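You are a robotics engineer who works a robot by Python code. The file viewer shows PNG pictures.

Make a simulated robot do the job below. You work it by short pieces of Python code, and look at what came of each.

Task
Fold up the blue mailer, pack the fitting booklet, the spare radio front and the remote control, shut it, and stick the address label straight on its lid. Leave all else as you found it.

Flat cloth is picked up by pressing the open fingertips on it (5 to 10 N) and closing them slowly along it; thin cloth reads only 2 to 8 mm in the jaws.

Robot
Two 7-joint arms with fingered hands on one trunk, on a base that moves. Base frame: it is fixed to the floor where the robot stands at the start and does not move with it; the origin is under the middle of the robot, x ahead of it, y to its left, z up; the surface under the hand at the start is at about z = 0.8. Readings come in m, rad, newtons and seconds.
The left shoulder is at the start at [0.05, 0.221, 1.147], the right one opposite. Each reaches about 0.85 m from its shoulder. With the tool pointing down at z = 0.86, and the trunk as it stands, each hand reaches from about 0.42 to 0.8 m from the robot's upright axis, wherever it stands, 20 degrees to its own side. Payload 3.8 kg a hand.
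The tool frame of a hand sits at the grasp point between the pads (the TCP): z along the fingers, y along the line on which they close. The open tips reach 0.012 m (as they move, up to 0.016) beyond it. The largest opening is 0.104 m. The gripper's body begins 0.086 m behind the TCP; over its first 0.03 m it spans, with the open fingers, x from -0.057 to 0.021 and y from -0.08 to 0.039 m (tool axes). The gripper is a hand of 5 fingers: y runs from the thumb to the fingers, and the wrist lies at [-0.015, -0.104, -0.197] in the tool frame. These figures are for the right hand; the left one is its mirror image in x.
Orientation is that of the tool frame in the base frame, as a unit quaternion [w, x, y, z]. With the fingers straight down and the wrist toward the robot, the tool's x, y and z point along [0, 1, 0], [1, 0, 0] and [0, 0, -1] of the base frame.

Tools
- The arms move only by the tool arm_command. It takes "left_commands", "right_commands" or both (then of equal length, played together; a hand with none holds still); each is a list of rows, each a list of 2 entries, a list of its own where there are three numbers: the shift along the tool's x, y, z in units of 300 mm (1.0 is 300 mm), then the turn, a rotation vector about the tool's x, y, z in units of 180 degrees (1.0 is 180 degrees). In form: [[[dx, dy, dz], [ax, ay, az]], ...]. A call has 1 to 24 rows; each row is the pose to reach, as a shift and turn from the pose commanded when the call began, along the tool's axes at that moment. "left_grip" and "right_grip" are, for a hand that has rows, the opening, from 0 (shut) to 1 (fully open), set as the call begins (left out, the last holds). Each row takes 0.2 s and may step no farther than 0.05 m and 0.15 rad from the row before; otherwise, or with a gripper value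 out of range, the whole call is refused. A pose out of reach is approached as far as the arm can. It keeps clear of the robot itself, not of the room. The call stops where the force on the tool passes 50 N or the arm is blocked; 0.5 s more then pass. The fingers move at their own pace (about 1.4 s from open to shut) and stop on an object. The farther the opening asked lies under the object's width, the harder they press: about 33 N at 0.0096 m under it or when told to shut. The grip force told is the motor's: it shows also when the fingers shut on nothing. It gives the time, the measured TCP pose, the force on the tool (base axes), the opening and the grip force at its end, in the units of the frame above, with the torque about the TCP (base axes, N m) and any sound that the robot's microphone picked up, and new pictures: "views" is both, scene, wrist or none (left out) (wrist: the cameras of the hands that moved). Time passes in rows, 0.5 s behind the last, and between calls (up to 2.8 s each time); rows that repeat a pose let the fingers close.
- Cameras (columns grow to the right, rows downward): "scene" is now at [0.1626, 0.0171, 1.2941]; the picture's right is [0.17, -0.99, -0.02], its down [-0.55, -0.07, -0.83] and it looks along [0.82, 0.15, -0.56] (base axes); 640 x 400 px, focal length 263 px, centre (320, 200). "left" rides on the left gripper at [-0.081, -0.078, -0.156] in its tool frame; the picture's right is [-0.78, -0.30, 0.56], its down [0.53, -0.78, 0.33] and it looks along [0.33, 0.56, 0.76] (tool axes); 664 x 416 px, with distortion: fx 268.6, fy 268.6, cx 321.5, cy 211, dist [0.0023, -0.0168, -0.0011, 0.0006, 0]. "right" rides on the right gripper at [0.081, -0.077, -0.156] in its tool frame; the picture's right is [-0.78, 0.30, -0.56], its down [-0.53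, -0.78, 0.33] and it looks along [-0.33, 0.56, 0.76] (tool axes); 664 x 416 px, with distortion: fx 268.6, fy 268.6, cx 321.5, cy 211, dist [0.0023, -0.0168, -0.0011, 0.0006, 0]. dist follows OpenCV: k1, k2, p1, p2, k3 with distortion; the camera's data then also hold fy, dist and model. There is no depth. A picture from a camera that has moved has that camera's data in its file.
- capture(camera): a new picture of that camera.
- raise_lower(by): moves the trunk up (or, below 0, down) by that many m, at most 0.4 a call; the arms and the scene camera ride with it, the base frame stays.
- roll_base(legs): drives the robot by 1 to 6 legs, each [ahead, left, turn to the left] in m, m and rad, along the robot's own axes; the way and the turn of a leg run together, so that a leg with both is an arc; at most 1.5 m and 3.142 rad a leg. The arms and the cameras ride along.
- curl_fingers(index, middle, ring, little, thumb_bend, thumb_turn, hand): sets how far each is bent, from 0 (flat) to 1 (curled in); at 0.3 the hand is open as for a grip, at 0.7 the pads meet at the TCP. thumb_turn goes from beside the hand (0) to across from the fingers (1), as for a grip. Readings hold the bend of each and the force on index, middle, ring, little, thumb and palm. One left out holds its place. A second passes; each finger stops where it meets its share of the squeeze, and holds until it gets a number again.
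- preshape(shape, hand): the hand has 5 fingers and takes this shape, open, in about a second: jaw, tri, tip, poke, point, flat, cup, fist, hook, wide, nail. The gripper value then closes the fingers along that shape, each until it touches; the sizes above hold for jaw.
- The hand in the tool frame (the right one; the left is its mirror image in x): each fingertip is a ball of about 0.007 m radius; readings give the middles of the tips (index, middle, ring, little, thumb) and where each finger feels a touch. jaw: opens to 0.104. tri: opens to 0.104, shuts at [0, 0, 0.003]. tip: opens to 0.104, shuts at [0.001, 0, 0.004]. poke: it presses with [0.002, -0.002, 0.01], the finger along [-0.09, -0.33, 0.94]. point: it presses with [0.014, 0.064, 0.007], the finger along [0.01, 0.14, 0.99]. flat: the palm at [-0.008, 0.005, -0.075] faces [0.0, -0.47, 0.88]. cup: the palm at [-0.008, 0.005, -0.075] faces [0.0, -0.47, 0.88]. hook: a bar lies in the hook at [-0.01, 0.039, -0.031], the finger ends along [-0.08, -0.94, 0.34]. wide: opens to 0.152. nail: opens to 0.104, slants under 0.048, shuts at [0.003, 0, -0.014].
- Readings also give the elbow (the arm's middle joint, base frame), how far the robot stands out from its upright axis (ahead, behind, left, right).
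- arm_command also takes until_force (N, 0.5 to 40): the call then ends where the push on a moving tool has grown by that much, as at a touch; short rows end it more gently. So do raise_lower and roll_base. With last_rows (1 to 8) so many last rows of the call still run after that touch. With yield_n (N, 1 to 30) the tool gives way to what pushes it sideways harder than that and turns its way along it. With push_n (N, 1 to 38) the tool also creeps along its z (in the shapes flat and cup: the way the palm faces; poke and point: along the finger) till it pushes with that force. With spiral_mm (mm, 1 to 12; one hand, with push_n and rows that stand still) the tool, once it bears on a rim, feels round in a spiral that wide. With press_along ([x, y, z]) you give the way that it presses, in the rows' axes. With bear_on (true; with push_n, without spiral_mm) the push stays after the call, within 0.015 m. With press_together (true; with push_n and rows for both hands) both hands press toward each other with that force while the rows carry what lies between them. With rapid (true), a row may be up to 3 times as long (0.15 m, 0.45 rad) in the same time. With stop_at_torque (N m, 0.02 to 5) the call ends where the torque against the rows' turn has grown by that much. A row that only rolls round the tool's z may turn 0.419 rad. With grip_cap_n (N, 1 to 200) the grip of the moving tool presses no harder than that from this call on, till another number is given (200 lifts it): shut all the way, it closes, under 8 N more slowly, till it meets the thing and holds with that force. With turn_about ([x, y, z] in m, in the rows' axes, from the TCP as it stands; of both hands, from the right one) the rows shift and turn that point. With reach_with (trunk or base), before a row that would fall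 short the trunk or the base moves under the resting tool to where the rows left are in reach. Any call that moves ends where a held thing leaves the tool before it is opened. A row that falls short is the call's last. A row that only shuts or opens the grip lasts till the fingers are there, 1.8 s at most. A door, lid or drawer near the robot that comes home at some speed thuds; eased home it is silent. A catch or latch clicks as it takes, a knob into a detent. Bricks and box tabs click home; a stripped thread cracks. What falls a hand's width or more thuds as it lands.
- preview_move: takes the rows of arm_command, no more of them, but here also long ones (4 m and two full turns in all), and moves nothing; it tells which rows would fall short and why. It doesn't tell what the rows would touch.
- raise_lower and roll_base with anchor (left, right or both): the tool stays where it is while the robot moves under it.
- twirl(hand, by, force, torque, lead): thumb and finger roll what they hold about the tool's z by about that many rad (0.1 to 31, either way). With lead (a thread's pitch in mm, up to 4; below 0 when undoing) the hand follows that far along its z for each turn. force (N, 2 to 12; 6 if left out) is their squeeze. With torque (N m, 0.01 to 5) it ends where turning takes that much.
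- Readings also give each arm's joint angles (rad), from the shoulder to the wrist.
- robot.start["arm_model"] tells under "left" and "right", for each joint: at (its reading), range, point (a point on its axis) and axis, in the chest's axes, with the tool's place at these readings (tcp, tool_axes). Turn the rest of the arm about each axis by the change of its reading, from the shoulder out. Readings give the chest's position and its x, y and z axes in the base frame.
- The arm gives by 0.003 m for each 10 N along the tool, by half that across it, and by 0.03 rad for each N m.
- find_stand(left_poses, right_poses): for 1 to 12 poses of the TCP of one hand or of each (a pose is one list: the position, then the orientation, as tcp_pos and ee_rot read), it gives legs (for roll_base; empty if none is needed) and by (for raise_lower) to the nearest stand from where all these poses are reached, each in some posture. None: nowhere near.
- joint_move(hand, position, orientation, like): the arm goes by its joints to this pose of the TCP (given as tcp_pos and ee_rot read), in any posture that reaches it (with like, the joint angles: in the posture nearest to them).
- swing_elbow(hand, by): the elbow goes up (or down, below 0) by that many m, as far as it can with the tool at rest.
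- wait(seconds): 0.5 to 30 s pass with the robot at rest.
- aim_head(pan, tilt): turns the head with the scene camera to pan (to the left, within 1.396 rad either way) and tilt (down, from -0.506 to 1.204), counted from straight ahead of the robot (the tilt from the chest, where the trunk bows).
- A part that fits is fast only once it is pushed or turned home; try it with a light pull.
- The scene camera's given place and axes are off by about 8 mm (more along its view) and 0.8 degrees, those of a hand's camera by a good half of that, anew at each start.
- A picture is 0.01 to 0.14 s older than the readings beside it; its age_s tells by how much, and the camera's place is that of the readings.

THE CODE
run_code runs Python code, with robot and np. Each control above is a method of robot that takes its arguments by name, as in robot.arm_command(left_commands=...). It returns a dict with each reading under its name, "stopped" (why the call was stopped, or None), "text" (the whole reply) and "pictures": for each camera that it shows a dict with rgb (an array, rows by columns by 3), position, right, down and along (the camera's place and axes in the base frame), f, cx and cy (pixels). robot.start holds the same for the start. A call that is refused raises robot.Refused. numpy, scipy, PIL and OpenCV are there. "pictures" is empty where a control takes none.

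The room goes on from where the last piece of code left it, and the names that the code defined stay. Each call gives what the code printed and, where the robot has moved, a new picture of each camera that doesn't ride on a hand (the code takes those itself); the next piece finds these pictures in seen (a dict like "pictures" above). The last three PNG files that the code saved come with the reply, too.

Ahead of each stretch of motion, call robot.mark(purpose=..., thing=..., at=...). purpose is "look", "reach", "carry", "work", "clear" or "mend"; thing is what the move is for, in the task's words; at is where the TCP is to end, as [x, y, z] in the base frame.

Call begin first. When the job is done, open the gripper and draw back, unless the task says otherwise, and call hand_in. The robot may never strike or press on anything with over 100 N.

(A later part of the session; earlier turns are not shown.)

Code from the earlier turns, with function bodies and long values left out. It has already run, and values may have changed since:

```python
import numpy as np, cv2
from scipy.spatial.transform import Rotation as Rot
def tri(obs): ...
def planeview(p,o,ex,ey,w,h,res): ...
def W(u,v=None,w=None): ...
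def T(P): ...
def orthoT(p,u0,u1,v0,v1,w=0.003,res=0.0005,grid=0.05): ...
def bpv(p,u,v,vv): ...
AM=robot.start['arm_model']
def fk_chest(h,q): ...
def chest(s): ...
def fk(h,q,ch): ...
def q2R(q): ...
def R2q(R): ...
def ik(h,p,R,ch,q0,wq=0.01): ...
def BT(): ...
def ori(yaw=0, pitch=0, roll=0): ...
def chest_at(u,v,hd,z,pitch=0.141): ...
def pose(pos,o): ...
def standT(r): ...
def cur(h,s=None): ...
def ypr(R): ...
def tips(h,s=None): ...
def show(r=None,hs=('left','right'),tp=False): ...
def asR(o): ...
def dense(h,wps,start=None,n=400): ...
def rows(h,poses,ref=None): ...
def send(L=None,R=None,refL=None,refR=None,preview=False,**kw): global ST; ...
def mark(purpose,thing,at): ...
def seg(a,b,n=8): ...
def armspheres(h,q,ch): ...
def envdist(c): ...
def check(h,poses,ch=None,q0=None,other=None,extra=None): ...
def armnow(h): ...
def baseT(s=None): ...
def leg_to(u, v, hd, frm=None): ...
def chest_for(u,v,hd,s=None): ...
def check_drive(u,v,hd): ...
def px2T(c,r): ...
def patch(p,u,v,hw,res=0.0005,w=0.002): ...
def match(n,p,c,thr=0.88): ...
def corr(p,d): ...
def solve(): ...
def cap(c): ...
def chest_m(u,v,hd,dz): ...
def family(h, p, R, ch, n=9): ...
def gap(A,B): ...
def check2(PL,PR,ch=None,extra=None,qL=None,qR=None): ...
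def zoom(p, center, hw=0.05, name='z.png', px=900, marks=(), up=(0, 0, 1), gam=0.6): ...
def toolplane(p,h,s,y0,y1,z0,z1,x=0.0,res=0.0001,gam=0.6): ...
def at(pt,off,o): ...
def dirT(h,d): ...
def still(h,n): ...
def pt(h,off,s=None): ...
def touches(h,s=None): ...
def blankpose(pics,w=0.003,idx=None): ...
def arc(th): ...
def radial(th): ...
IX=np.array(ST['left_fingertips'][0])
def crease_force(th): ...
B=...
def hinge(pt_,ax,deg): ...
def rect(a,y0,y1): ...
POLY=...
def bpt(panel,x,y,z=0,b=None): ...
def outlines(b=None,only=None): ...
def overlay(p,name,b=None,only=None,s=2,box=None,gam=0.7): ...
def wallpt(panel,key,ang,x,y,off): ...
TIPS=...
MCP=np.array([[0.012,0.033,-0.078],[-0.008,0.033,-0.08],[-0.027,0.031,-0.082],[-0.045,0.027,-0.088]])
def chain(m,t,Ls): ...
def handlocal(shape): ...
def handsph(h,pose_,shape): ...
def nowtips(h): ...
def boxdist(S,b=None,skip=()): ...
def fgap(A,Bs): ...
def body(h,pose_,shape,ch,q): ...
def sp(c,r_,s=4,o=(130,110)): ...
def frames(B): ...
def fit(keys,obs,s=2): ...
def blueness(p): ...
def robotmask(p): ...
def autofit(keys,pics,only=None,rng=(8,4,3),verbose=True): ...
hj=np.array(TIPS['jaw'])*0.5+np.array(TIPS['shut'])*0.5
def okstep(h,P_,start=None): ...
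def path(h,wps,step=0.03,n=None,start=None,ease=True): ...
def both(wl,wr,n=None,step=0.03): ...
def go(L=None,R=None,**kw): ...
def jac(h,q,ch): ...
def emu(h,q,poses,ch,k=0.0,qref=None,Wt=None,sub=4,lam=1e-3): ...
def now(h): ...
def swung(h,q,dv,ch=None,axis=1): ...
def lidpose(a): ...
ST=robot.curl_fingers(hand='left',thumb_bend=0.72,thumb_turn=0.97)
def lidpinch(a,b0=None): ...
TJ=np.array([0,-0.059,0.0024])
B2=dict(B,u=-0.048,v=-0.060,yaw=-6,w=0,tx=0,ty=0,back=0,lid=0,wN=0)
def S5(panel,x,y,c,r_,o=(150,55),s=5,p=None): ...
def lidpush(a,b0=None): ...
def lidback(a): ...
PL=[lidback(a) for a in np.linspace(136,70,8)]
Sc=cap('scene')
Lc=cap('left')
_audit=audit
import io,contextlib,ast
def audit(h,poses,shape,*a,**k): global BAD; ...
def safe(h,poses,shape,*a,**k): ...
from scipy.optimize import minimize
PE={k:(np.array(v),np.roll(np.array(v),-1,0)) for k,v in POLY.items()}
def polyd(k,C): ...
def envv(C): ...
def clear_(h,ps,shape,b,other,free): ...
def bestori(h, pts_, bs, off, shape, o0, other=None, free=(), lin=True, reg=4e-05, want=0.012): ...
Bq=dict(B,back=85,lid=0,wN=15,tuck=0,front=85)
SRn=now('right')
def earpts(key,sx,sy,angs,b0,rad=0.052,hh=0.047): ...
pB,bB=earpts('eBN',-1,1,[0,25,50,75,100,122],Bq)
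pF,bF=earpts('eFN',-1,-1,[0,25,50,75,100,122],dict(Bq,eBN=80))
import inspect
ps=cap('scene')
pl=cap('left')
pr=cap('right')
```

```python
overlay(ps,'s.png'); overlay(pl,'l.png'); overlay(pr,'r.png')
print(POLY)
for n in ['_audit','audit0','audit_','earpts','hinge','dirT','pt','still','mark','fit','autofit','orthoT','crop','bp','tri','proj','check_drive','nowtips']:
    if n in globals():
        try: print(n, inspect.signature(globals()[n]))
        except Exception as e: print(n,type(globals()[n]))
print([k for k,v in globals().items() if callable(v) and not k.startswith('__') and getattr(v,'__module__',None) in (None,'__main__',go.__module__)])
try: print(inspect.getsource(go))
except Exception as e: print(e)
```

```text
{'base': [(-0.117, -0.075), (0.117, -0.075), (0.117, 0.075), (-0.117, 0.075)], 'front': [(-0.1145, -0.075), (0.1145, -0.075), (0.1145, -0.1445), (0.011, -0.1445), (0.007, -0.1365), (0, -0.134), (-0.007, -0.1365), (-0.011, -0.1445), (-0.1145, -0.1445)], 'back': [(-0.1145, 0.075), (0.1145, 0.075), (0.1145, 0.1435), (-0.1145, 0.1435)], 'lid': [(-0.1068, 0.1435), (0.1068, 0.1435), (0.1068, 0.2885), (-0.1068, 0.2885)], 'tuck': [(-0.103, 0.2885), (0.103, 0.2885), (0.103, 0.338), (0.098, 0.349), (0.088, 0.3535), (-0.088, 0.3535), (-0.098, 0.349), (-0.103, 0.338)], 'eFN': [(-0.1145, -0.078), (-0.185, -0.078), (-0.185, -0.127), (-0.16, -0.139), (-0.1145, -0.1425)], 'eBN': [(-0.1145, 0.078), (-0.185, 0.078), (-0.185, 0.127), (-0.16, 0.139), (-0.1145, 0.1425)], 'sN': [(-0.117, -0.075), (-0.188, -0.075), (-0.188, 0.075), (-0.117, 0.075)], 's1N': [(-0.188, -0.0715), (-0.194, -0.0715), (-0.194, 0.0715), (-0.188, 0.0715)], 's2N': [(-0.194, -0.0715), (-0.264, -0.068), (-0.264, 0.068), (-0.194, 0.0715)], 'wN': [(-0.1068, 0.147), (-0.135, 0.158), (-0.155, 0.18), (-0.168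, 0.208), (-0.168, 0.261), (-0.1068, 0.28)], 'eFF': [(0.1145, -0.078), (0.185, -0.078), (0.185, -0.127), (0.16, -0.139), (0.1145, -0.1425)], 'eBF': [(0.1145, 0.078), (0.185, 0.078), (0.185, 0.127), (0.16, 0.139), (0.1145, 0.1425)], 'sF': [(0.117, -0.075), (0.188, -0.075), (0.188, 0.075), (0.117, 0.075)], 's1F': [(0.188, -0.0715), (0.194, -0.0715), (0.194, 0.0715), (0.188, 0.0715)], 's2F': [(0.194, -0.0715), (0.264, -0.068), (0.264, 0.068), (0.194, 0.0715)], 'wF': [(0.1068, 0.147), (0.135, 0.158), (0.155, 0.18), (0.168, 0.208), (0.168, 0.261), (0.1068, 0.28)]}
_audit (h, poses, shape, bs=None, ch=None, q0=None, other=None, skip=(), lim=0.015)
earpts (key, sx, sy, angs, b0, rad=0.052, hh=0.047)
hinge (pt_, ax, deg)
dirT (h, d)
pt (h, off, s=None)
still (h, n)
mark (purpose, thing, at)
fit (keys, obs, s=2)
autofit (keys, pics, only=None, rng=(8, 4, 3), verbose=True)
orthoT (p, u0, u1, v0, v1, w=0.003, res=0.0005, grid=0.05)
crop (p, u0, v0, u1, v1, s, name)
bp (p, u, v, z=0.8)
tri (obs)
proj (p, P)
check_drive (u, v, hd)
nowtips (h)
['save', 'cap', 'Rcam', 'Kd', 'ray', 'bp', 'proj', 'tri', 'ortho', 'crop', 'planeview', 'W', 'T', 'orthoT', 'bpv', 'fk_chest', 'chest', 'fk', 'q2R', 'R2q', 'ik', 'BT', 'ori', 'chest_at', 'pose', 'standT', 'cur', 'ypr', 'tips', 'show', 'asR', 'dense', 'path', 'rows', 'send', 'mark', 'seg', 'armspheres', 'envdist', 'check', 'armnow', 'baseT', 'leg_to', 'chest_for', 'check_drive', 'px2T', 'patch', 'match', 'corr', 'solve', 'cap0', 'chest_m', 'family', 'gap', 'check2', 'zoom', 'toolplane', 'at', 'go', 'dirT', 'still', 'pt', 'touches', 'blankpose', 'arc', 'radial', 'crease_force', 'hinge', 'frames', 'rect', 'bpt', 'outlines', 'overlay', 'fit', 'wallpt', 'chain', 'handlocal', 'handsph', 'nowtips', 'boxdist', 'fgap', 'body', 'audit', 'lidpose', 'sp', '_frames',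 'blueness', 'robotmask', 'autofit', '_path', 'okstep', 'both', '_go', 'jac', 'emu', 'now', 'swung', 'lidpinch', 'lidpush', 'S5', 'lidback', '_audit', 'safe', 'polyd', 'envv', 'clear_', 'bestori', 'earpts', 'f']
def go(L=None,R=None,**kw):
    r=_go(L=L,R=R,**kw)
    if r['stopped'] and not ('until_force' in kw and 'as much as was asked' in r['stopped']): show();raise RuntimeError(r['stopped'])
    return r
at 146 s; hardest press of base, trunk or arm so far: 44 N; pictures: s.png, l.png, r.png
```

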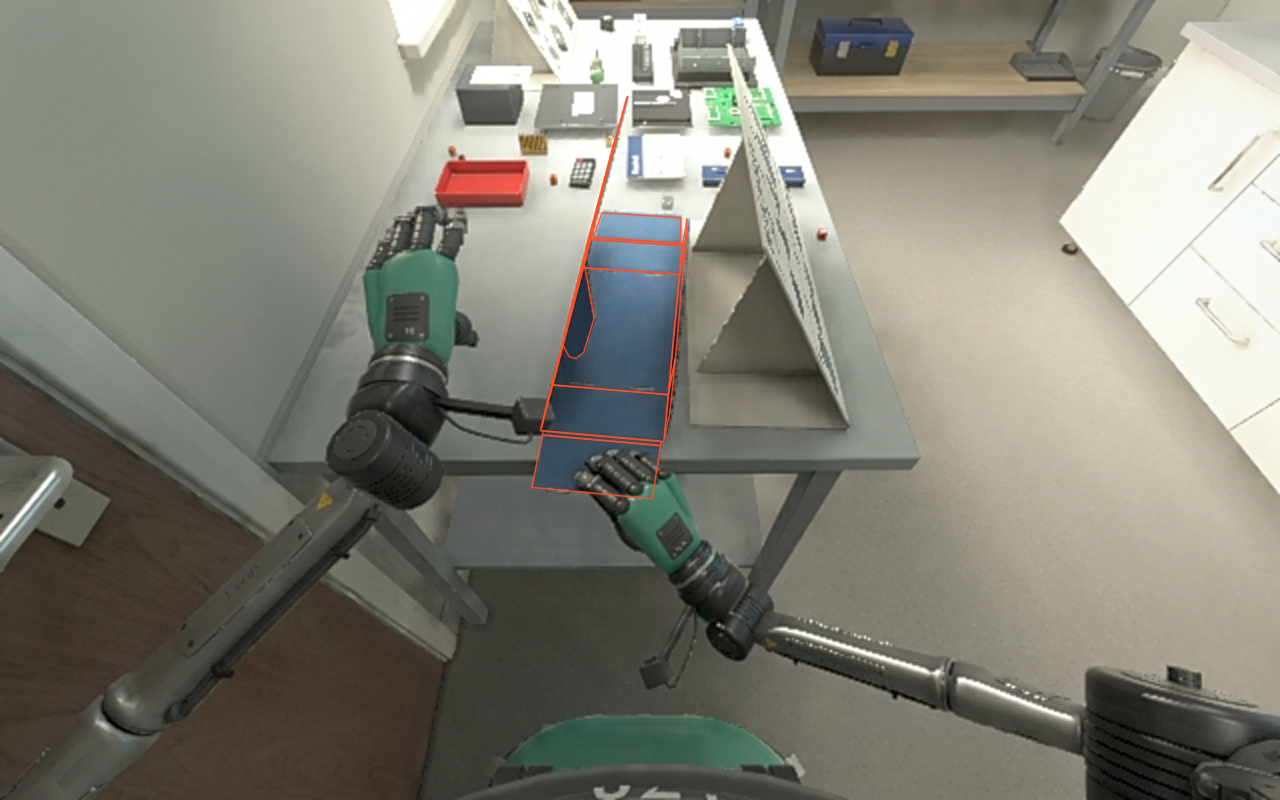

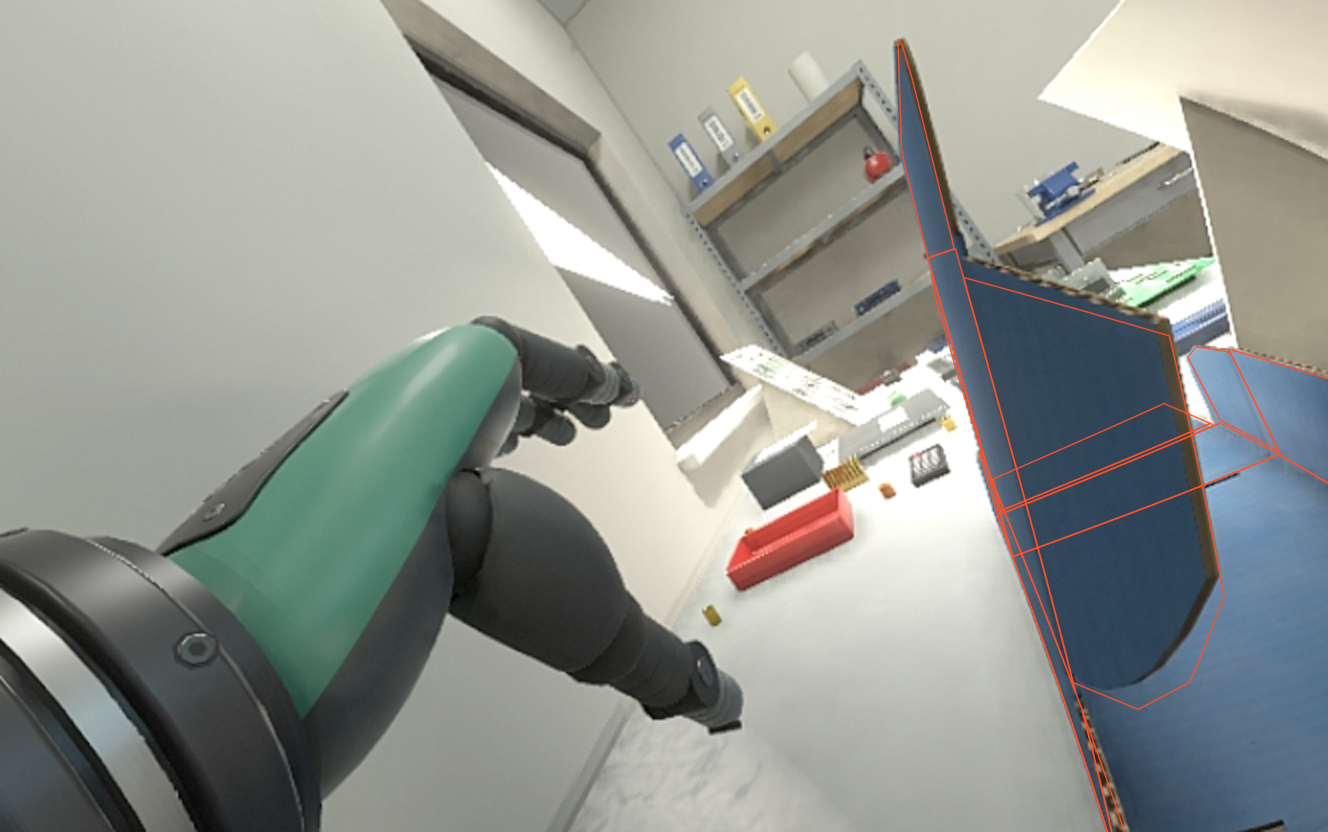

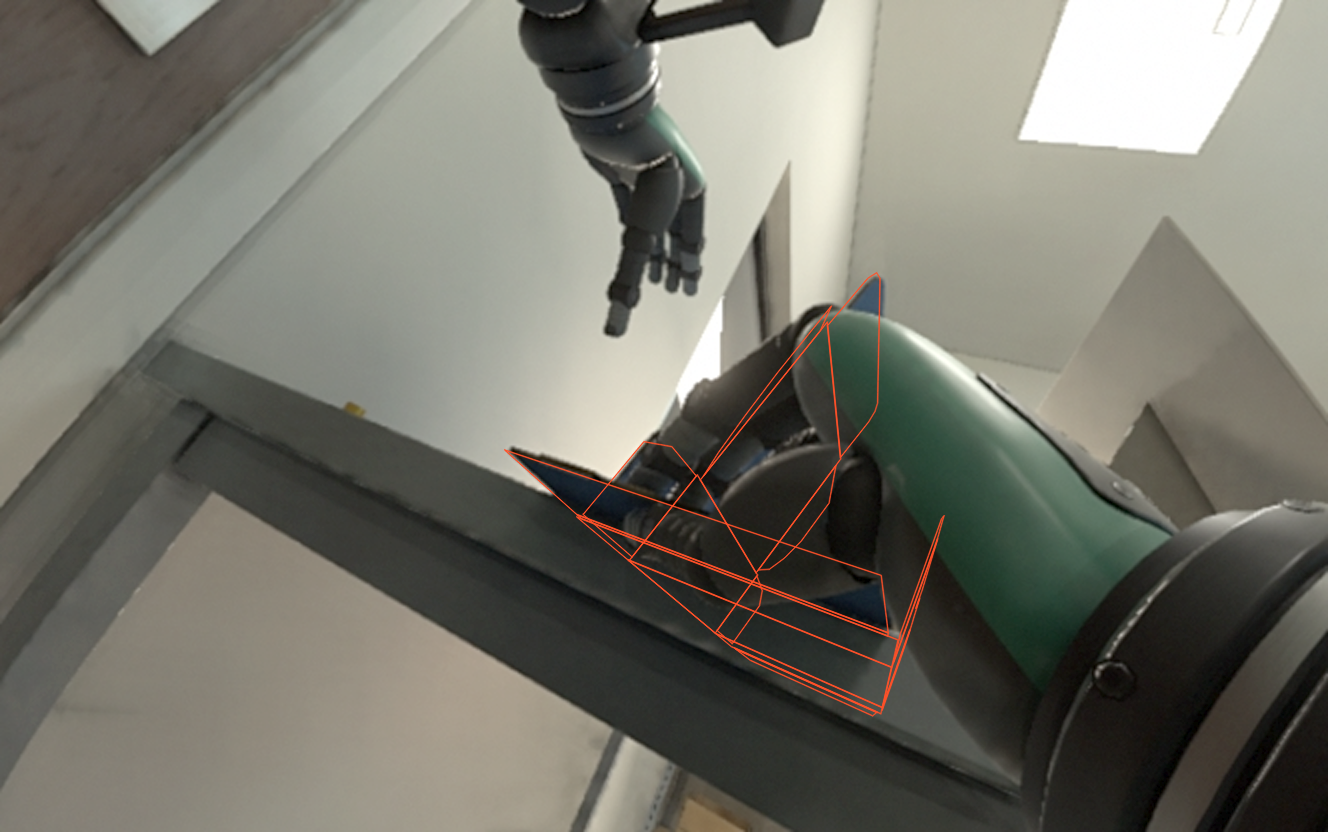

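```python
print({k:np.round(v,3).tolist() for k,v in TIPS.items()});print(MCP)
for h in ('left','right'):
    print(h,ST[h+'_joint angles'],np.round(AM[h]['range'],2).tolist())
    print([T(p).round(3).tolist() for p in fk(h,np.array(ST[h+'_joint angles']),chest(ST))[2]])
print(baseT())
```

```text
{'jaw': [[0.006, 0.059, 0.003], [-0.011, 0.059, 0.004], [-0.028, 0.06, 0.0], [-0.043, 0.057, -0.019], [0.0, -0.06, 0.002]], 'shut': [[0.006, 0.012, 0.004], [-0.011, 0.012, 0.004], [-0.027, 0.012, 0.0], [-0.042, 0.015, -0.012], [0.0, -0.012, 0.003]], 'point': [[0.014, 0.064, 0.0], [-0.01, -0.009, -0.054], [-0.026, -0.01, -0.057], [-0.037, -0.01, -0.063], [0.019, 0.033, -0.027]], 'prong': [[0.011, 0.096, -0.024], [-0.011, 0.105, -0.019], [-0.032, 0.096, -0.025], [-0.054, 0.078, -0.038], [0.004, -0.011, 0.005]]}
[[ 0.012  0.033 -0.078]
 [-0.008  0.033 -0.08 ]
 [-0.027  0.031 -0.082]
 [-0.045  0.027 -0.088]]
left [0.042, 0.632, -0.468, 2.166, -0.881, -0.775, 1.333] [[-1.15, 2.97], [-0.4, 2.57], [-2.57, 2.57], [0.03, 2.51], [-2.86, 2.86], [-2.01, 2.01], [-3.0, 3.0]]
[[-0.665, 0.061, 0.411], [-0.665, 0.13, 0.411], [-0.667, 0.182, 0.34], [-0.647, 0.292, 0.166], [-0.555, 0.234, 0.163], [-0.389, 0.092, 0.209], [-0.334, 0.096, 0.212]]
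right [0.424, 0.445, -1.379, 1.285, -2.34, -1.028, 2.883] [[-1.15, 2.97], [-0.4, 2.57], [-2.57, 2.57], [0.03, 2.51], [-2.86, 2.86], [-2.01, 2.01], [-3.0, 3.0]]
[[-0.666, -0.243, 0.411], [-0.666, -0.312, 0.411], [-0.639, -0.35, 0.336], [-0.567, -0.412, 0.153], [-0.52, -0.355, 0.073], [-0.431, -0.193, -0.052], [-0.396, -0.156, -0.03]]
[-0.69590506 -0.09178105 -0.21890406]
at 146 s; hardest press of base, trunk or arm so far: 44 N; pictures: none, as the robot has not moved
```

```python
def bP(x,y,z,b=None): return bpt('base',x,y,z,b)
def bo(yaw,pitch,roll=0,b=None): return ori(yaw+(b or B)['yaw'],pitch,roll)
def moved(ps,b0,b1):
    M=frames(b1)['base']@np.linalg.inv(frames(b0)['base']);return (M[:3,:3]@ps[0]+M[:3,3],M[:3,:3]@ps[1])
def jaw(g):
    return np.array(TIPS['shut'])*(1-g)+np.array(TIPS['jaw'])*g+np.array([[0,-0.005,0]]*4+[[0,0.004,0]])*(1-g)
B1=dict(B,u=-0.075,v=0.03,yaw=-10,back=86,wN=5)
Rh=moved(cur('right'),B,B1);print(Rh[0],ypr(Rh[1]))
oth=handsph('right',Rh,nowtips('right'))
angs=[0,30,60,90,120]
pB,bsB=earpts('eBN',-1,1,angs,B1);pF,bsF=earpts('eFN',-1,-1,angs,dict(B1,eBN=80))
for o0 in ([-20,20,0,25,20,0],[-10,0,-15,30,0,-15]):
    PB,xB=bestori('left',pB,bsB,IX,'point',o0,oth,free=[('f0tip','eBN')])
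for o0 in ([10,10,10,0,10,0],[20,0,10,0,0,0]):
    PF,xF=bestori('left',pF,bsF,IX,'point',o0,oth,free=[('f0tip','eFN')])
```

```text
[-0.31753307  0.08172035  0.0012    ] [42.6 76.1 -0.1]
ori [-20.  28. -14.  14.  28. -12.] clear [0.005, 0.007, 0.007, 0.007, 0.006]
ori [ 38. -16. -39.  82.   3. -43.] clear [0.012, 0.012, 0.012, 0.012, 0.011]
ori [  0.  -2.  58. -13.  29.  -5.] clear [0.014, 0.008, 0.004, 0.004, 0.007]
ori [  9.   1.  54. -14.  27.  -3.] clear [0.012, 0.007, 0.003, 0.004, 0.007]
at 146 s; hardest press of base, trunk or arm so far: 44 N; pictures: none, as the robot has not moved
```

```python
def detail(h,P_,bs,shape,other=None,lim=0.014):
    for i,(ps,b) in enumerate(zip(P_,bs)):
        S=handsph(h,ps,shape[i] if isinstance(shape,list) else shape);D=boxdist(S,b)
        if other is not None: D['other']=fgap(S,other)
        print(i,{k:v for k,v in D.items() if v[0]<(lim if k!='other' else 0.03)})
def lin(o0,o1,n): return [np.array(o0,float)+(np.array(o1,float)-o0)*t for t in np.linspace(0,1,n)]
for o0,o1 in (([-20,28,-14],[14,28,-12]),([-15,15,-25],[30,20,-20]),([0,10,-30],[35,20,-20])):
    print(o0,o1);detail('left',[at(p,IX,o) for p,o in zip(pB,lin(o0,o1,5))],bsB,'point',oth)
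print(TJ)
for o0,o1 in (([15,20,15],[0,20,5]),([25,25,10],[0,30,0])):
    print(o0,o1);detail('left',[at(p,TJ,o) for p,o in zip(pF,lin(o0,o1,5))],bsF,'jaw',oth)
```

```text
[-20, 28, -14] [14, 28, -12]
0 {'eBN': (-0.0, 'f0tip')}
1 {'eBN': (-0.0, 'f0tip')}
2 {'eBN': (-0.0, 'f0tip'), 'other': (0.022, 'thenar', 'f0')}
3 {'eBN': (-0.0, 'f0tip'), 'other': (0.02, 'thenar', 'f0')}
4 {'eBN': (-0.0, 'f0tip'), 'other': (0.021, 'cuff', 'mcp')}
[-15, 15, -25] [30, 20, -20]
0 {'eBN': (-0.0, 'f0tip')}
1 {'eBN': (-0.0, 'f0tip')}
2 {'eBN': (-0.0, 'f0tip'), 'other': (0.029, 'thenar', 'f0')}
3 {'eBN': (-0.0, 'f0tip'), 'other': (0.027, 'thenar', 'f2')}
4 {'eBN': (-0.0, 'f0tip')}
[0, 10, -30] [35, 20, -20]
0 {'eBN': (-0.0, 'f0tip')}
1 {'eBN': (-0.0, 'f0tip')}
2 {'eBN': (-0.0, 'f0tip'), 'other': (0.027, 'thenar', 'f0')}
3 {'eBN': (-0.0, 'f0tip'), 'other': (0.027, 'thenar', 'f2')}
4 {'eBN': (-0.0, 'f0tip')}
[ 0.     -0.059   0.0024]
[15, 20, 15] [0, 20, 5]
0 {'eFN': (-0.001, 'thumbtip')}
1 {'eFN': (-0.001, 'thumbtip')}
2 {'eFN': (-0.0, 'thumbtip')}
3 {'eFN': (-0.0, 'thumbtip')}
4 {'eFN': (-0.001, 'thumbtip')}
[25, 25, 10] [0, 30, 0]
0 {'eFN': (-0.001, 'thumbtip')}
1 {'eFN': (-0.001, 'thumbtip')}
2 {'eFN': (-0.0, 'thumbtip')}
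3 {'eFN': (-0.0, 'thumbtip')}
4 {'eFN': (-0.001, 'thumbtip')}
at 146 s; hardest press of base, trunk or arm so far: 44 N; pictures: none, as the robot has not moved
```

```python
G0=0.48;SH=jaw(G0);print(SH.round(4).tolist())
FT=np.array([0.003,SH[0,1],0.0035])   # between index and middle tips (left hand)
def sidepose(phi,beta,p,rho,b0,yaw=0,dz=0,end='N',y=-0.004,h='left',hy=0):
    s=-1 if end=='N' else 1
    b=dict(b0,**{'s'+end:phi,'s1'+end:beta/2,'s2'+end:beta/2})
    q=bpt('s2'+end,s*(0.194+rho),y,-0.0085,b)+[0,0,dz]
    return at(q,FT*[1 if h=='left' else -1,1,1],ori(b0['yaw']+yaw+(0 if end=='N' else 180),p,0)),b
ST1=[(0,0,75,.042,-0.03),(12,0,75,.042,-0.008),(30,0,74,.042,0),(50,0,72,.042,0),(70,0,70,.042,0),(90,0,66,.042,0)]
ST2=[(90,25,60,.044,0),(90,48,50,.045,0),(90,70,35,.045,0),(90,90,26,.045,0),(90,110,17,.048,0),(90,130,5,.058,0)]
B2=dict(B1,eBN=80,eFN=80,front=90)
SP=[sidepose(a,b_,p,r,B2,dz=dz) for a,b_,p,r,dz in ST1+ST2]
def holdpose(x,z,o,b): return at(bpt('front',x,-0.075-z,0,b),[0,0,0.003],bo(*o,b=b))
for x,o in ((0.03,(90,5,-30)),(0.04,(90,10,-25)),(0.03,(80,10,-35)),(0.03,(90,0,-45))):
    Rp=holdpose(x,0.045,o,B2);So=handsph('right',Rp,'shut')
    print(x,o,'card',min((round(float(envdist(c)['card']-r_),3),n) for c,r_,n in So),'L',min(fgap(handsph('left',ps,SH),So) for ps,b in SP),min(boxdist(So,b).get('s2N',(1,)) for ps,b in SP))
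detail('left',[s[0] for s in SP],[s[1] for s in SP],SH,lim=0.006)
```

```text
[[0.006, 0.0322, 0.0035], [-0.011, 0.0322, 0.004], [-0.0275, 0.0327, 0.0], [-0.0425, 0.0326, -0.0154], [0.0, -0.0332, 0.0025]]
0.03 (90, 5, -30) card (0.018, 'wrist') L (0.027, 'f0', 'mcp') (0.015, 'mcp')
0.04 (90, 10, -25) card (0.001, 'wrist') L (0.044, 'f0', 'mcp') (0.031, 'mcp')
0.03 (80, 10, -35) card (0.032, 'wrist') L (0.022, 'f0', 'mcp') (0.011, 'palm')
0.03 (90, 0, -45) card (0.049, 'wrist') L (0.009, 'f0', 'mcp') (-0.006, 'palm')
0 {'s2N': (0.003, 'f0')}
1 {'s2N': (-0.009, 'f0')}
2 {'s2N': (-0.009, 'f0')}
3 {'s2N': (-0.003, 'f0')}
4 {'s2N': (-0.0, 'f1tip')}
5 {'s2N': (-0.0, 'f1tip')}
6 {'s2N': (-0.0, 'f1tip')}
7 {'eFN': (0.0, 'thumbtip'), 'sN': (0.003, 'thumbtip'), 's1N': (0.005, 'thumbtip'), 's2N': (-0.0, 'f1tip')}
8 {'eFN': (-0.001, 'thumbtip'), 'sN': (0.001, 'thumbtip'), 's1N': (0.004, 'thumbtip'), 's2N': (-0.0, 'f1tip')}
9 {'eFN': (-0.007, 'thumbtip'), 'sN': (0.0, 'thumbtip'), 's2N': (-0.0, 'f1tip')}
10 {'eFN': (-0.01, 'thumbtip'), 'sN': (-0.0, 'thumbtip'), 's2N': (-0.0, 'f1tip')}
11 {'eFN': (-0.01, 'thumbtip'), 'eBN': (0.005, 'thumbtip'), 'sN': (-0.0, 'thumbtip'), 's2N': (-0.0, 'f1tip')}
at 146 s; hardest press of base, trunk or arm so far: 44 N; pictures: none, as the robot has not moved
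```

```python
def lidpt(a,l,x=-0.09,r=0.10,b0=None):
    b=dict(b0 or B,back=a,lid=l);return bpt('lid',x,0.1435+r,0.0085,b),b
def drive_q(h,q,b0,b1,dz0,dz1,ps):
    q=np.array(q)
    for t in np.linspace(0,1,9)[1:]:
        ch=chest_m(*(np.array(b0)+(np.array(b1)-np.array(b0))*t),dz0+(dz1-dz0)*t)
        lo,hi=np.array(AM[h]['range']).T
        for it in range(4):
            p,R,J=jac(h,q,ch);q=np.clip(q+np.linalg.pinv(J)@np.r_[W(ps[0])-p,Rot.from_matrix(BT()@ps[1]@R.T).as_rotvec()],lo,hi)
    return q,ch
def simall(bs_,dz):
    qL,ch=drive_q('left',ST['left_joint angles'],baseT(),bs_,0.06,dz,cur('left'));qR,_=drive_q('right',ST['right_joint angles'],baseT(),bs_,0.06,dz,cur('right'))
    print('BASE',bs_,dz)
    def run(h,name,wps,shape,b,q,st,**k):
        P_=path(h,wps,start=st);print(name,len(P_),end=' ');S,q=audit(h,P_,shape,bs=b,ch=ch,q0=q,**k);Q=emu(h,k.get('qq',q),[P_[-1]],ch);print('      elbow',T(fk(h,q,ch)[2][3]).round(2));return q,P_[-1]
    st=cur('left')
    a=lidpt(105,0)[0]
    qL,st=run('left','tolid',[((-0.27,0.05,0.16),ori(10,52,0)),at(a+[-0.09,-0.03,0],IX,(25,50,0)),at(a+[0,-0.02,0],IX,(30,50,0))],'point',B,qL,st)
    qL,st=run('left','push',[at(lidpt(a_,l)[0],IX,(30,50,0)) for a_,l in ((90,-5),(75,-8),(58,-8))],'point',dict(B,back=58,lid=-8),qL,st,skip=('lid','wN'))
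    qR,sr=run('right','drag',[Rh],'shut',B1,qR,cur('right'),skip=('s2N',))
    PB=[at(p,IX,o) for p,o in zip(pB,lin([-20,25,-15],[12,25,-12],5))]
    qL,st=run('left','toear',[(st[0]+[-0.1,-0.02,0],ori(10,40,0)),(PB[0][0]+[-0.03,0.025,0.02],PB[0][1]),PB[0]],'point',B1,qL,st,skip=('lid','wN'))
    qL,st=run('left','bear',PB[1:],'point',B1,qL,st,skip=('eBN',))
    PF=[at(p,TJ,o) for p,o in zip(pF,lin([15,22,12],[0,25,3],5))]
    qL,st=run('left','tofear',[(st[0]+[-0.03,-0.02,0.05],ori(12,24,0)),(PF[0][0]+[0,-0.02,0.05],PF[0][1]),PF[0]],'jaw',dict(B1,eBN=80),qL,st)
    qL,st=run('left','fear',PF[1:],'jaw',dict(B1,eBN=80),qL,st,skip=('eFN',))
    s0=SP[0][0]
    qL,st=run('left','under',[(st[0]+[-0.06,0.04,0.05],ori(-5,35,0)),(s0[0]+[-0.04,0.03,0.11],ori(-10,62,0)),(s0[0]+[-0.05,0,0.01],s0[1]),s0],SH,B2,qL,st)
    Rp=holdpose(0.04,0.045,(85,8,-33),B2)
    qR,sr=run('right','tohold',[(sr[0]+[-0.04,-0.04,0.012],sr[1]),(sr[0]+[-0.02,-0.13,0.09],ori(60,45,-20)),(Rp[0]+[-0.05,0,0.07],Rp[1]),Rp],hj,B2,qR,sr)
    qL,st=run('left','st1',[s[0] for s in SP[1:6]],SH,B2,qL,st,skip=tuple(POLY))
    qL,st=run('left','st2',[s[0] for s in SP[6:]],SH,B2,qL,st,skip=tuple(POLY))
for bs_,dz in (((-0.70,-0.17,0),0.06),((-0.70,-0.18,12),0.06)): simall(bs_,dz)
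```

```text
BASE (-0.7, -0.17, 0) 0.06
tolid 12 left err 0.000 {'wall': (0.035, 'elbow', 0), 'wN': (-0.005, 'f2', 11)} min|j6| 0.68 limit j4 0.09 q [ 0.12  0.03 -0.63  1.78 -1.38 -1.19  1.31]
      elbow [-0.63  0.04  0.12]
push 7 left err 0.000 {} min|j6| 0.95 limit j2 0.46 q [ 0.02  0.33 -0.34  1.88 -1.13 -0.95  1.38]
      elbow [-0.66  0.14  0.13]
drag 5 right err 0.000 {'eFN': (0.001, 'f3tip', 1), 'sN': (0.006, 'f1tip', 0), 's1N': (0.004, 'f1tip', 0), 'table': (0.009, 'f2tip', 0)} min|j6| 0.98 limit j7 0.21 q [ 0.4  -0.14 -1.37  0.8  -2.34 -1.03  2.69]
      elbow [-0.57 -0.32  0.14]
toear 13 left err 0.000 {'eBN': (-0.0, 'f0tip', 12), 'wall': (-0.036, 'elbow', 11), 'handle': (-0.041, 'fore', 10)} min|j6| 0.07 limit j1 0.15 q [-0.58  1.26  0.04  1.84 -0.19  0.19  1.49]
      elbow [-0.7   0.33  0.32]
bear 7 left err 0.000 {'wall': (-0.032, 'elbow', 0), 'handle': (-0.023, 'fore', 0)} min|j6| 0.08 limit j4 0.39 q [-0.12  0.75 -0.36  2.07 -0.33 -0.79  1.33]
      elbow [-0.69  0.24  0.19]
tofear 9 left err 0.000 {'back': (0.014, 'f2tip', 0), 'eFN': (-0.001, 'thumbtip', 8), 'eBN': (-0.006, 'f1tip', 0), 's1N': (0.011, 'thumbtip', 0), 's2N': (-0.001, 'thumbtip', 0), 'wN': (0.007, 'f3', 0), 'wall': (0.044, 'elbow', 1)} min|j6| 0.88 limit j4 0.22 q [ 0.32  0.44 -0.73  2.01 -0.47 -1.44  0.91]
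      elbow [-0.58  0.16  0.15]
fear 5 left err 0.000 {'handle': (0.028, 'elbow', 4)} min|j6| 0.93 limit j4 0.46 q [ 0.39  0.63 -0.59  1.87 -0.07 -0.93  0.83]
      elbow [-0.57  0.21  0.18]
under 16 left err 0.000 {'wall': (0.017, 'elbow', 3), 'handle': (0.021, 'elbow', 0), 's2N': (0.003, 'f0', 15)} min|j6| 0.03 limit j2 0.21 q [-0.23 -0.15  0.43  1.19 -0.6   1.26  0.48]
      elbow [-0.73  0.02  0.12]
tohold 21 right err 0.000 {'s2N': (0.006, 'thumbtip', 3), 'card': (-0.027, 'wrist', 16)} min|j6| 0.14 limit j5 0.10 q [ 0.84 -0.24 -0.46  0.86 -2.63  0.75  1.94]
      elbow [-0.46 -0.31  0.22]
st1 8 left err 0.000 {} min|j6| 0.46 limit j2 0.20 q [-0.3  -0.06  0.18  1.9  -0.87  0.46  0.91]
      elbow [-0.75  0.04  0.13]
st2 12 left err 0.000 {'wall': (0.007, 'elbow', 7), 'handle': (-0.02, 'elbow', 11)} min|j6| 0.10 limit j2 0.43 q [ 0.63  0.92 -0.83  1.85  0.56 -0.95  0.68]
      elbow [-0.55  0.27  0.25]
BASE (-0.7, -0.18, 12) 0.06
tolid 12 left err 0.000 {'wN': (-0.005, 'f2', 11)} min|j6| 0.57 limit j4 0.21 q [ 0.22 -0.05 -0.77  1.64 -1.35 -1.11  1.32]
      elbow [-0.65  0.02  0.12]
push 7 left err 0.000 {} min|j6| 0.87 limit j2 0.38 q [ 0.2   0.24 -0.51  1.72 -1.13 -0.87  1.36]
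      elbow [-0.67  0.11  0.13]
drag 5 right err 0.000 {'eFN': (0.001, 'f3tip', 1), 'sN': (0.006, 'f1tip', 0), 's1N': (0.004, 'f1tip', 0), 'table': (0.009, 'f2tip', 0)} min|j6| 1.02 limit j7 0.34 q [ 0.36 -0.02 -1.26  0.94 -2.25 -1.06  2.57]
      elbow [-0.54 -0.34  0.13]
toear 13 left err 0.000 {'eBN': (-0.0, 'f0tip', 12), 'wall': (-0.034, 'elbow', 10), 'handle': (-0.041, 'fore', 10)} min|j6| 0.08 limit j4 0.30 q [ 0.55  1.25 -1.06  1.69 -0.31  0.21  1.66]
      elbow [-0.71  0.32  0.31]
bear 7 left err 0.000 {'wall': (-0.026, 'elbow', 0), 'handle': (-0.02, 'fore', 0)} min|j6| 0.09 limit j4 0.53 q [ 0.48  0.87 -1.    1.93 -0.27 -0.81  1.56]
      elbow [-0.67  0.26  0.22]
tofear 9 left err 0.000 {'back': (0.014, 'f2tip', 0), 'eFN': (-0.001, 'thumbtip', 8), 'eBN': (-0.006, 'f1tip', 0), 's1N': (0.011, 'thumbtip', 0), 's2N': (-0.001, 'thumbtip', 0), 'wN': (0.007, 'f3', 0), 'wall': (0.022, 'elbow', 1), 'handle': (0.03, 'elbow', 4)} min|j6| 0.91 limit j4 0.36 q [ 0.75  0.46 -1.18  1.86 -0.24 -1.45  1.12]
      elbow [-0.56  0.18  0.2 ]
fear 5 left err 0.000 {'handle': (0.013, 'elbow', 3)} min|j6| 0.87 limit j4 0.62 q [ 0.84  0.6  -1.1   1.69  0.02 -0.87  1.03]
      elbow [-0.56  0.22  0.23]
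under 16 left err 0.000 {'wall': (0.001, 'elbow', 4), 'handle': (0.01, 'elbow', 0), 's2N': (0.003, 'f0', 15)} min|j6| 0.52 limit j7 0.00 q [ 0.11  0.55 -0.93  1.08 -2.42 -1.25  3.  ]
      elbow [-0.72  0.18  0.15]
tohold 21 right err 0.056 {'s2N': (0.006, 'thumbtip', 3), 'card': (-0.035, 'fore', 19)} min|j6| 0.27 limit j4 0.33 q [ 1.34  0.37 -1.68  1.17  0.82 -0.38 -0.07]
      elbow [-0.34 -0.41  0.32]
st1 8 left err 0.000 {} min|j6| 0.53 limit j7 0.03 q [ 0.11  0.71 -0.67  1.77 -2.04 -0.53  2.6 ]
      elbow [-0.72  0.22  0.18]
st2 12 left err 0.019 {} min|j6| 0.17 limit j5 0.00 q [ 0.4   0.05 -0.2   1.65 -2.86  1.22  2.98]
      elbow [-0.6   0.08  0.14]
at 146 s; hardest press of base, trunk or arm so far: 44 N; pictures: none, as the robot has not moved
```

```python
B1=dict(B,u=-0.135,v=-0.05,yaw=0,back=86,wN=5);B2=dict(B1,eBN=80,eFN=80,front=90)
Rh=moved(cur('right'),B,B1);oth=handsph('right',Rh,nowtips('right'))
pB,bsB=earpts('eBN',-1,1,angs,B1);pF,bsF=earpts('eFN',-1,-1,angs,dict(B1,eBN=80))
def simall(bs_,dz,oB=([5,18,-25],[25,22,-12]),oF=([22,22,12],[8,25,3]),hy=(15,5),oR=(88,5,-30),xR=0.04,v=True):
    qL,ch=drive_q('left',ST['left_joint angles'],baseT(),bs_,0.06,dz,cur('left'));qR,_=drive_q('right',ST['right_joint angles'],baseT(),bs_,0.06,dz,cur('right'))
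    print('BASE',bs_,dz)
    def run(h,name,wps,shape,b,q,st,**k):
        P_=path(h,wps,start=st);print(name,len(P_),end=' ');S,q=audit(h,P_,shape,bs=b,ch=ch,q0=q,**k);print('      elbow',T(fk(h,q,ch)[2][3]).round(2));return q,P_[-1]
    st=cur('left')
    a=lidpt(105,0,b0=B1)[0]
    qR,sr=run('right','drag',[Rh],'shut',B1,qR,cur('right'),skip=tuple(POLY))
    qL,st=run('left','tolid',[((-0.33,0.05,0.16),ori(10,52,0)),at(a+[-0.09,-0.03,0],IX,(30,50,0)),at(a+[0,-0.02,0],IX,(35,50,0))],'point',dict(B1,back=105,wN=24),qL,st)
    qL,st=run('left','push',[at(lidpt(a_,l,b0=B1)[0],IX,(35,50,0)) for a_,l in ((90,-5),(75,-8),(58,-8))],'point',dict(B,back=58,lid=-8),qL,st,skip=('lid','wN'))
    PB=[at(p,IX,o) for p,o in zip(pB,lin(*oB,5))]
    qL,st=run('left','toear',[(st[0]+[-0.08,-0.03,0],ori(20,40,0)),(PB[0][0]+[-0.03,0.025,0.02],PB[0][1]),PB[0]],'point',B1,qL,st,skip=('lid','wN'),other=oth)
    qL,st=run('left','bear',PB[1:],'point',B1,qL,st,skip=('eBN',),other=oth)
    PF=[at(p,TJ,o) for p,o in zip(pF,lin(*oF,5))]
    qL,st=run('left','tofear',[(st[0]+[-0.0,-0.03,0.07],ori(22,24,0)),(PF[0][0]+[0,-0.02,0.05],PF[0][1]),PF[0]],'jaw',dict(B1,eBN=80),qL,st,other=oth)
    qL,st=run('left','fear',PF[1:],'jaw',dict(B1,eBN=80),qL,st,skip=('eFN',),other=oth)
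    SP=[sidepose(a,b_,p,r,B2,dz=dz_,yaw=np.interp(b_,[0,130],hy)) for a,b_,p,r,dz_ in ST1+ST2]
    s0=SP[0][0]
    qL,st=run('left','under',[(st[0]+[-0.06,0.04,0.05],ori(15,35,0)),(s0[0]+[-0.04,0.03,0.11],ori(18,62,0)),(s0[0]+[-0.05,0,0.01],s0[1]),s0],SH,B2,qL,st)
    Rp=holdpose(xR,0.045,oR,B2)
    qR,sr=run('right','tohold',[(sr[0]+[-0.04,-0.04,0.012],sr[1]),(sr[0]+[0.0,-0.13,0.09],ori(62,45,-20)),(Rp[0]+[-0.05,0,0.07],Rp[1]),Rp],hj,B2,qR,sr)
    So=[s for s in armspheres('right',qR,ch) if s[2] in ('upper','elbow','fore','wrist')]+handsph('right',Rp,'shut')
    qL,st=run('left','st1',[s[0] for s in SP[1:6]],SH,B2,qL,st,skip=tuple(POLY),other=So)
    qL,st=run('left','st2',[s[0] for s in SP[6:]],SH,B2,qL,st,skip=tuple(POLY),other=So)
simall((-0.77,-0.16,0),0.06);simall((-0.77,-0.14,0),0.0)
```

```text
BASE (-0.77, -0.16, 0) 0.06
drag 4 right err 0.000 {} min|j6| 1.00 limit j7 0.02 q [ 0.48  0.35 -1.44  1.22 -2.39 -1.    2.92]
      elbow [-0.63 -0.45  0.15]
tolid 14 left err 0.000 {'wN': (-0.007, 'f2', 13), 'wall': (0.038, 'elbow', 2)} min|j6| 0.63 limit j4 0.12 q [ 0.11 -0.04 -0.67  1.75 -1.47 -1.3   1.33]
      elbow [-0.71  0.03  0.12]
push 7 left err 0.000 {} min|j6| 1.08 limit j2 0.40 q [-0.06  0.29 -0.38  1.95 -1.23 -1.08  1.39]
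      elbow [-0.75  0.13  0.12]
toear 13 left err 0.000 {'eBN': (-0.0, 'f0tip', 12), 'wall': (0.001, 'elbow', 10)} min|j6| 0.54 limit j4 0.08 q [-0.38  0.85 -0.23  2.23 -0.1  -0.59  1.34]
      elbow [-0.8   0.28  0.22]
bear 6 left err 0.000 {'wall': (0.038, 'elbow', 0), 'other': (0.027, 'thenar', 'f0', 2)} min|j6| 0.68 limit j4 0.27 q [ 0.02  0.23 -0.55  1.98 -0.69 -1.16  1.25]
      elbow [-0.73  0.11  0.12]
tofear 9 left err 0.000 {'back': (0.011, 'f2tip', 0), 'eFN': (-0.001, 'thumbtip', 8), 'eBN': (-0.006, 'f2tip', 0), 'sN': (0.012, 'thumbtip', 0), 's1N': (0.009, 'thumbtip', 0), 's2N': (0.008, 'thumbtip', 0), 'wN': (-0.001, 'f3', 0), 'other': (0.003, 'thumb', 'f2', 0)} min|j6| 1.22 limit j2 0.27 q [ 0.39 -0.06 -0.75  1.64 -0.82 -1.51  0.91]
      elbow [-0.63  0.02  0.14]
fear 5 left err 0.000 {} min|j6| 1.11 limit j2 0.40 q [ 0.42  0.16 -0.58  1.7  -0.46 -1.11  0.8 ]
      elbow [-0.62  0.09  0.14]
under 16 left err 0.000 {'wN': (0.01, 'f3tip', 4), 's2N': (0.001, 'f0', 15)} min|j6| 1.12 limit j4 0.34 q [ 0.04  0.16 -0.97  1.03 -2.03 -1.55  2.35]
      elbow [-0.73  0.08  0.12]
tohold 21 right err 0.000 {'card': (-0.039, 'wrist', 20)} min|j6| 0.02 limit j7 0.11 q [ 1.18  0.1  -1.14  0.69 -1.56  0.71  1.61]
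      elbow [-0.47 -0.38  0.28]
st1 8 left err 0.000 {} min|j6| 1.08 limit j6 0.48 q [ 0.05  0.29 -0.78  1.75 -1.68 -1.08  1.75]
      elbow [-0.73  0.12  0.12]
st2 12 left err 0.000 {'other': (0.033, 'f0', 'mcp', 10)} min|j6| 0.90 limit j2 0.56 q [ 0.38  0.16 -0.46  1.76 -0.12 -1.33  0.58]
      elbow [-0.63  0.09  0.14]
BASE (-0.77, -0.14, 0) 0.0
drag 4 right err 0.000 {} min|j6| 0.82 limit j7 0.16 q [ 0.49  0.54 -1.37  1.59 -2.34 -0.84  2.82]
      elbow [-0.63 -0.49  0.1 ]
tolid 14 left err 0.025 {'wN': (-0.007, 'f2', 13), 'wall': (0.008, 'elbow', 2)} min|j6| 0.79 limit j4 0.00 q [ 0.23 -0.03 -0.77  1.88 -1.41 -1.44  1.16]
      elbow [-0.68  0.05  0.06]
push 7 left err 0.000 {} min|j6| 1.23 limit j4 0.37 q [ 0.03  0.33 -0.45  2.14 -1.14 -1.23  1.22]
      elbow [-0.73  0.16  0.07]
toear 13 left err 0.065 {'eBN': (-0.0, 'f0tip', 12), 'wall': (-0.013, 'elbow', 10), 'other': (0.048, 'wrist', 'mcp', 0)} min|j6| 0.70 limit j4 0.00 q [-0.37  0.82 -0.14  2.44  0.01 -0.77  1.22]
      elbow [-0.8   0.29  0.16]
bear 6 left err 0.000 {'wall': (0.023, 'elbow', 0), 'other': (0.027, 'thenar', 'f0', 2)} min|j6| 0.87 limit j4 0.06 q [ 0.12  0.21 -0.61  2.13 -0.67 -1.35  1.16]
      elbow [-0.71  0.13  0.06]
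tofear 9 left err 0.000 {'back': (0.011, 'f2tip', 0), 'eFN': (-0.001, 'thumbtip', 8), 'eBN': (-0.006, 'f2tip', 0), 'sN': (0.012, 'thumbtip', 0), 's1N': (0.009, 'thumbtip', 0), 's2N': (0.008, 'thumbtip', 0), 'wN': (-0.001, 'f3', 0), 'other': (0.003, 'thumb', 'f2', 0)} min|j6| 1.42 limit j2 0.22 q [ 0.52 -0.1  -0.8   1.74 -0.8  -1.68  0.82]
      elbow [-0.6   0.03  0.09]
fear 5 left err 0.000 {} min|j6| 1.29 limit j2 0.36 q [ 0.52  0.11 -0.6   1.83 -0.44 -1.29  0.72]
      elbow [-0.59  0.1   0.08]
under 16 left err 0.000 {'s2N': (0.001, 'f0', 15), 'wN': (0.01, 'f3tip', 4)} min|j6| 1.30 limit j4 0.18 q [ 0.07  0.3  -1.09  1.39 -1.93 -1.55  2.1 ]
      elbow [-0.73  0.14  0.06]
tohold 21 right err 0.000 {'card': (-0.038, 'wrist', 19)} min|j6| 0.03 limit j4 0.18 q [ 1.16  0.24 -0.94  1.03 -1.84  0.88  1.84]
      elbow [-0.47 -0.41  0.21]
st1 8 left err 0.000 {} min|j6| 1.18 limit j6 0.47 q [ 0.17  0.33 -0.88  1.94 -1.53 -1.18  1.53]
      elbow [-0.7   0.16  0.06]
st2 12 left err 0.000 {'other': (0.033, 'f0', 'mcp', 10)} min|j6| 1.08 limit j4 0.44 q [ 0.49  0.11 -0.48  1.89 -0.13 -1.52  0.56]
      elbow [-0.6   0.1   0.08]
at 146 s; hardest press of base, trunk or arm so far: 44 N; pictures: none, as the robot has not moved
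```

```python
TIPS['sh0']=jaw(0).tolist();IS=np.array([-0.006,0.007,0.004])
B0=dict(B,back=86,wN=10);oth0=now('right')
angs=[0,20,40,65,90,120]
pB,bsB=earpts('eBN',-1,1,angs,B0,rad=0.053,hh=0.045)
for o0,o1 in (([5,45,-15],[40,35,0]),([15,45,-25],[45,30,-5]),([10,50,-10],[35,40,5])):
    print(o0,o1);detail('left',[at(p,IS,o) for p,o in zip(pB,lin(o0,o1,6))],bsB,'sh0',oth0,lim=0.012)
PB,xB=bestori('left',pB,bsB,IS,'sh0',[10,45,-15,40,35,0],oth0,free=[('f0tip','eBN'),('f1tip','eBN'),('f2tip','eBN'),('thumbtip','eBN'),('f3tip','eBN')])
detail('left',PB,bsB,'sh0',oth0,lim=0.012)
```

```text
[5, 45, -15] [40, 35, 0]
0 {'eBN': (0.0, 'f0tip')}
1 {'eBN': (0.0, 'f0tip')}
2 {'eBN': (-0.0, 'f0tip'), 'other': (0.025, 'thenar', 'f0')}
3 {'eBN': (-0.0, 'f0tip'), 'other': (0.019, 'cuff', 'mcp')}
4 {'eBN': (-0.001, 'f0'), 'other': (0.028, 'cuff', 'mcp')}
5 {'eBN': (-0.001, 'f0tip')}
[15, 45, -25] [45, 30, -5]
0 {'eBN': (-0.004, 'thumbtip')}
1 {'eBN': (-0.0, 'thumbtip'), 'other': (0.028, 'thenar', 'f0')}
2 {'eBN': (0.0, 'f0tip'), 'other': (0.022, 'cuff', 'mcp')}
3 {'eBN': (-0.0, 'f0tip'), 'other': (0.023, 'cuff', 'mcp')}
4 {'eBN': (-0.001, 'f0')}
5 {'eBN': (-0.003, 'f0')}
[10, 50, -10] [35, 40, 5]
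0 {'eBN': (-0.001, 'thumbtip'), 'other': (0.014, 'cam', 'mcp')}
1 {'eBN': (-0.0, 'f0tip'), 'other': (0.018, 'cam', 'mcp')}
2 {'eBN': (-0.0, 'f0tip'), 'other': (0.014, 'cuff', 'mcp')}
3 {'eBN': (-0.001, 'f0tip'), 'other': (0.007, 'cuff', 'mcp')}
4 {'eBN': (-0.001, 'f0tip'), 'other': (0.016, 'cuff', 'mcp')}
5 {'eBN': (-0.0, 'f0tip'), 'other': (0.026, 'wrist', 'mcp')}
ori [-28.  26. -53.  77.  31. -28.] clear [0.01, 0.009, 0.009, 0.007, 0.006, 0.004]
0 {'eBN': (-0.0, 'f0tip')}
1 {'eBN': (-0.0, 'f0tip')}
2 {'eBN': (-0.0, 'f0tip')}
3 {'eBN': (-0.0, 'f0tip'), 'other': (0.022, 'cuff', 'mcp')}
4 {'eBN': (-0.0, 'f0tip'), 'other': (0.021, 'cuff', 'mcp')}
5 {'eBN': (-0.0, 'f0tip')}
at 146 s; hardest press of base, trunk or arm so far: 44 N; pictures: none, as the robot has not moved
```

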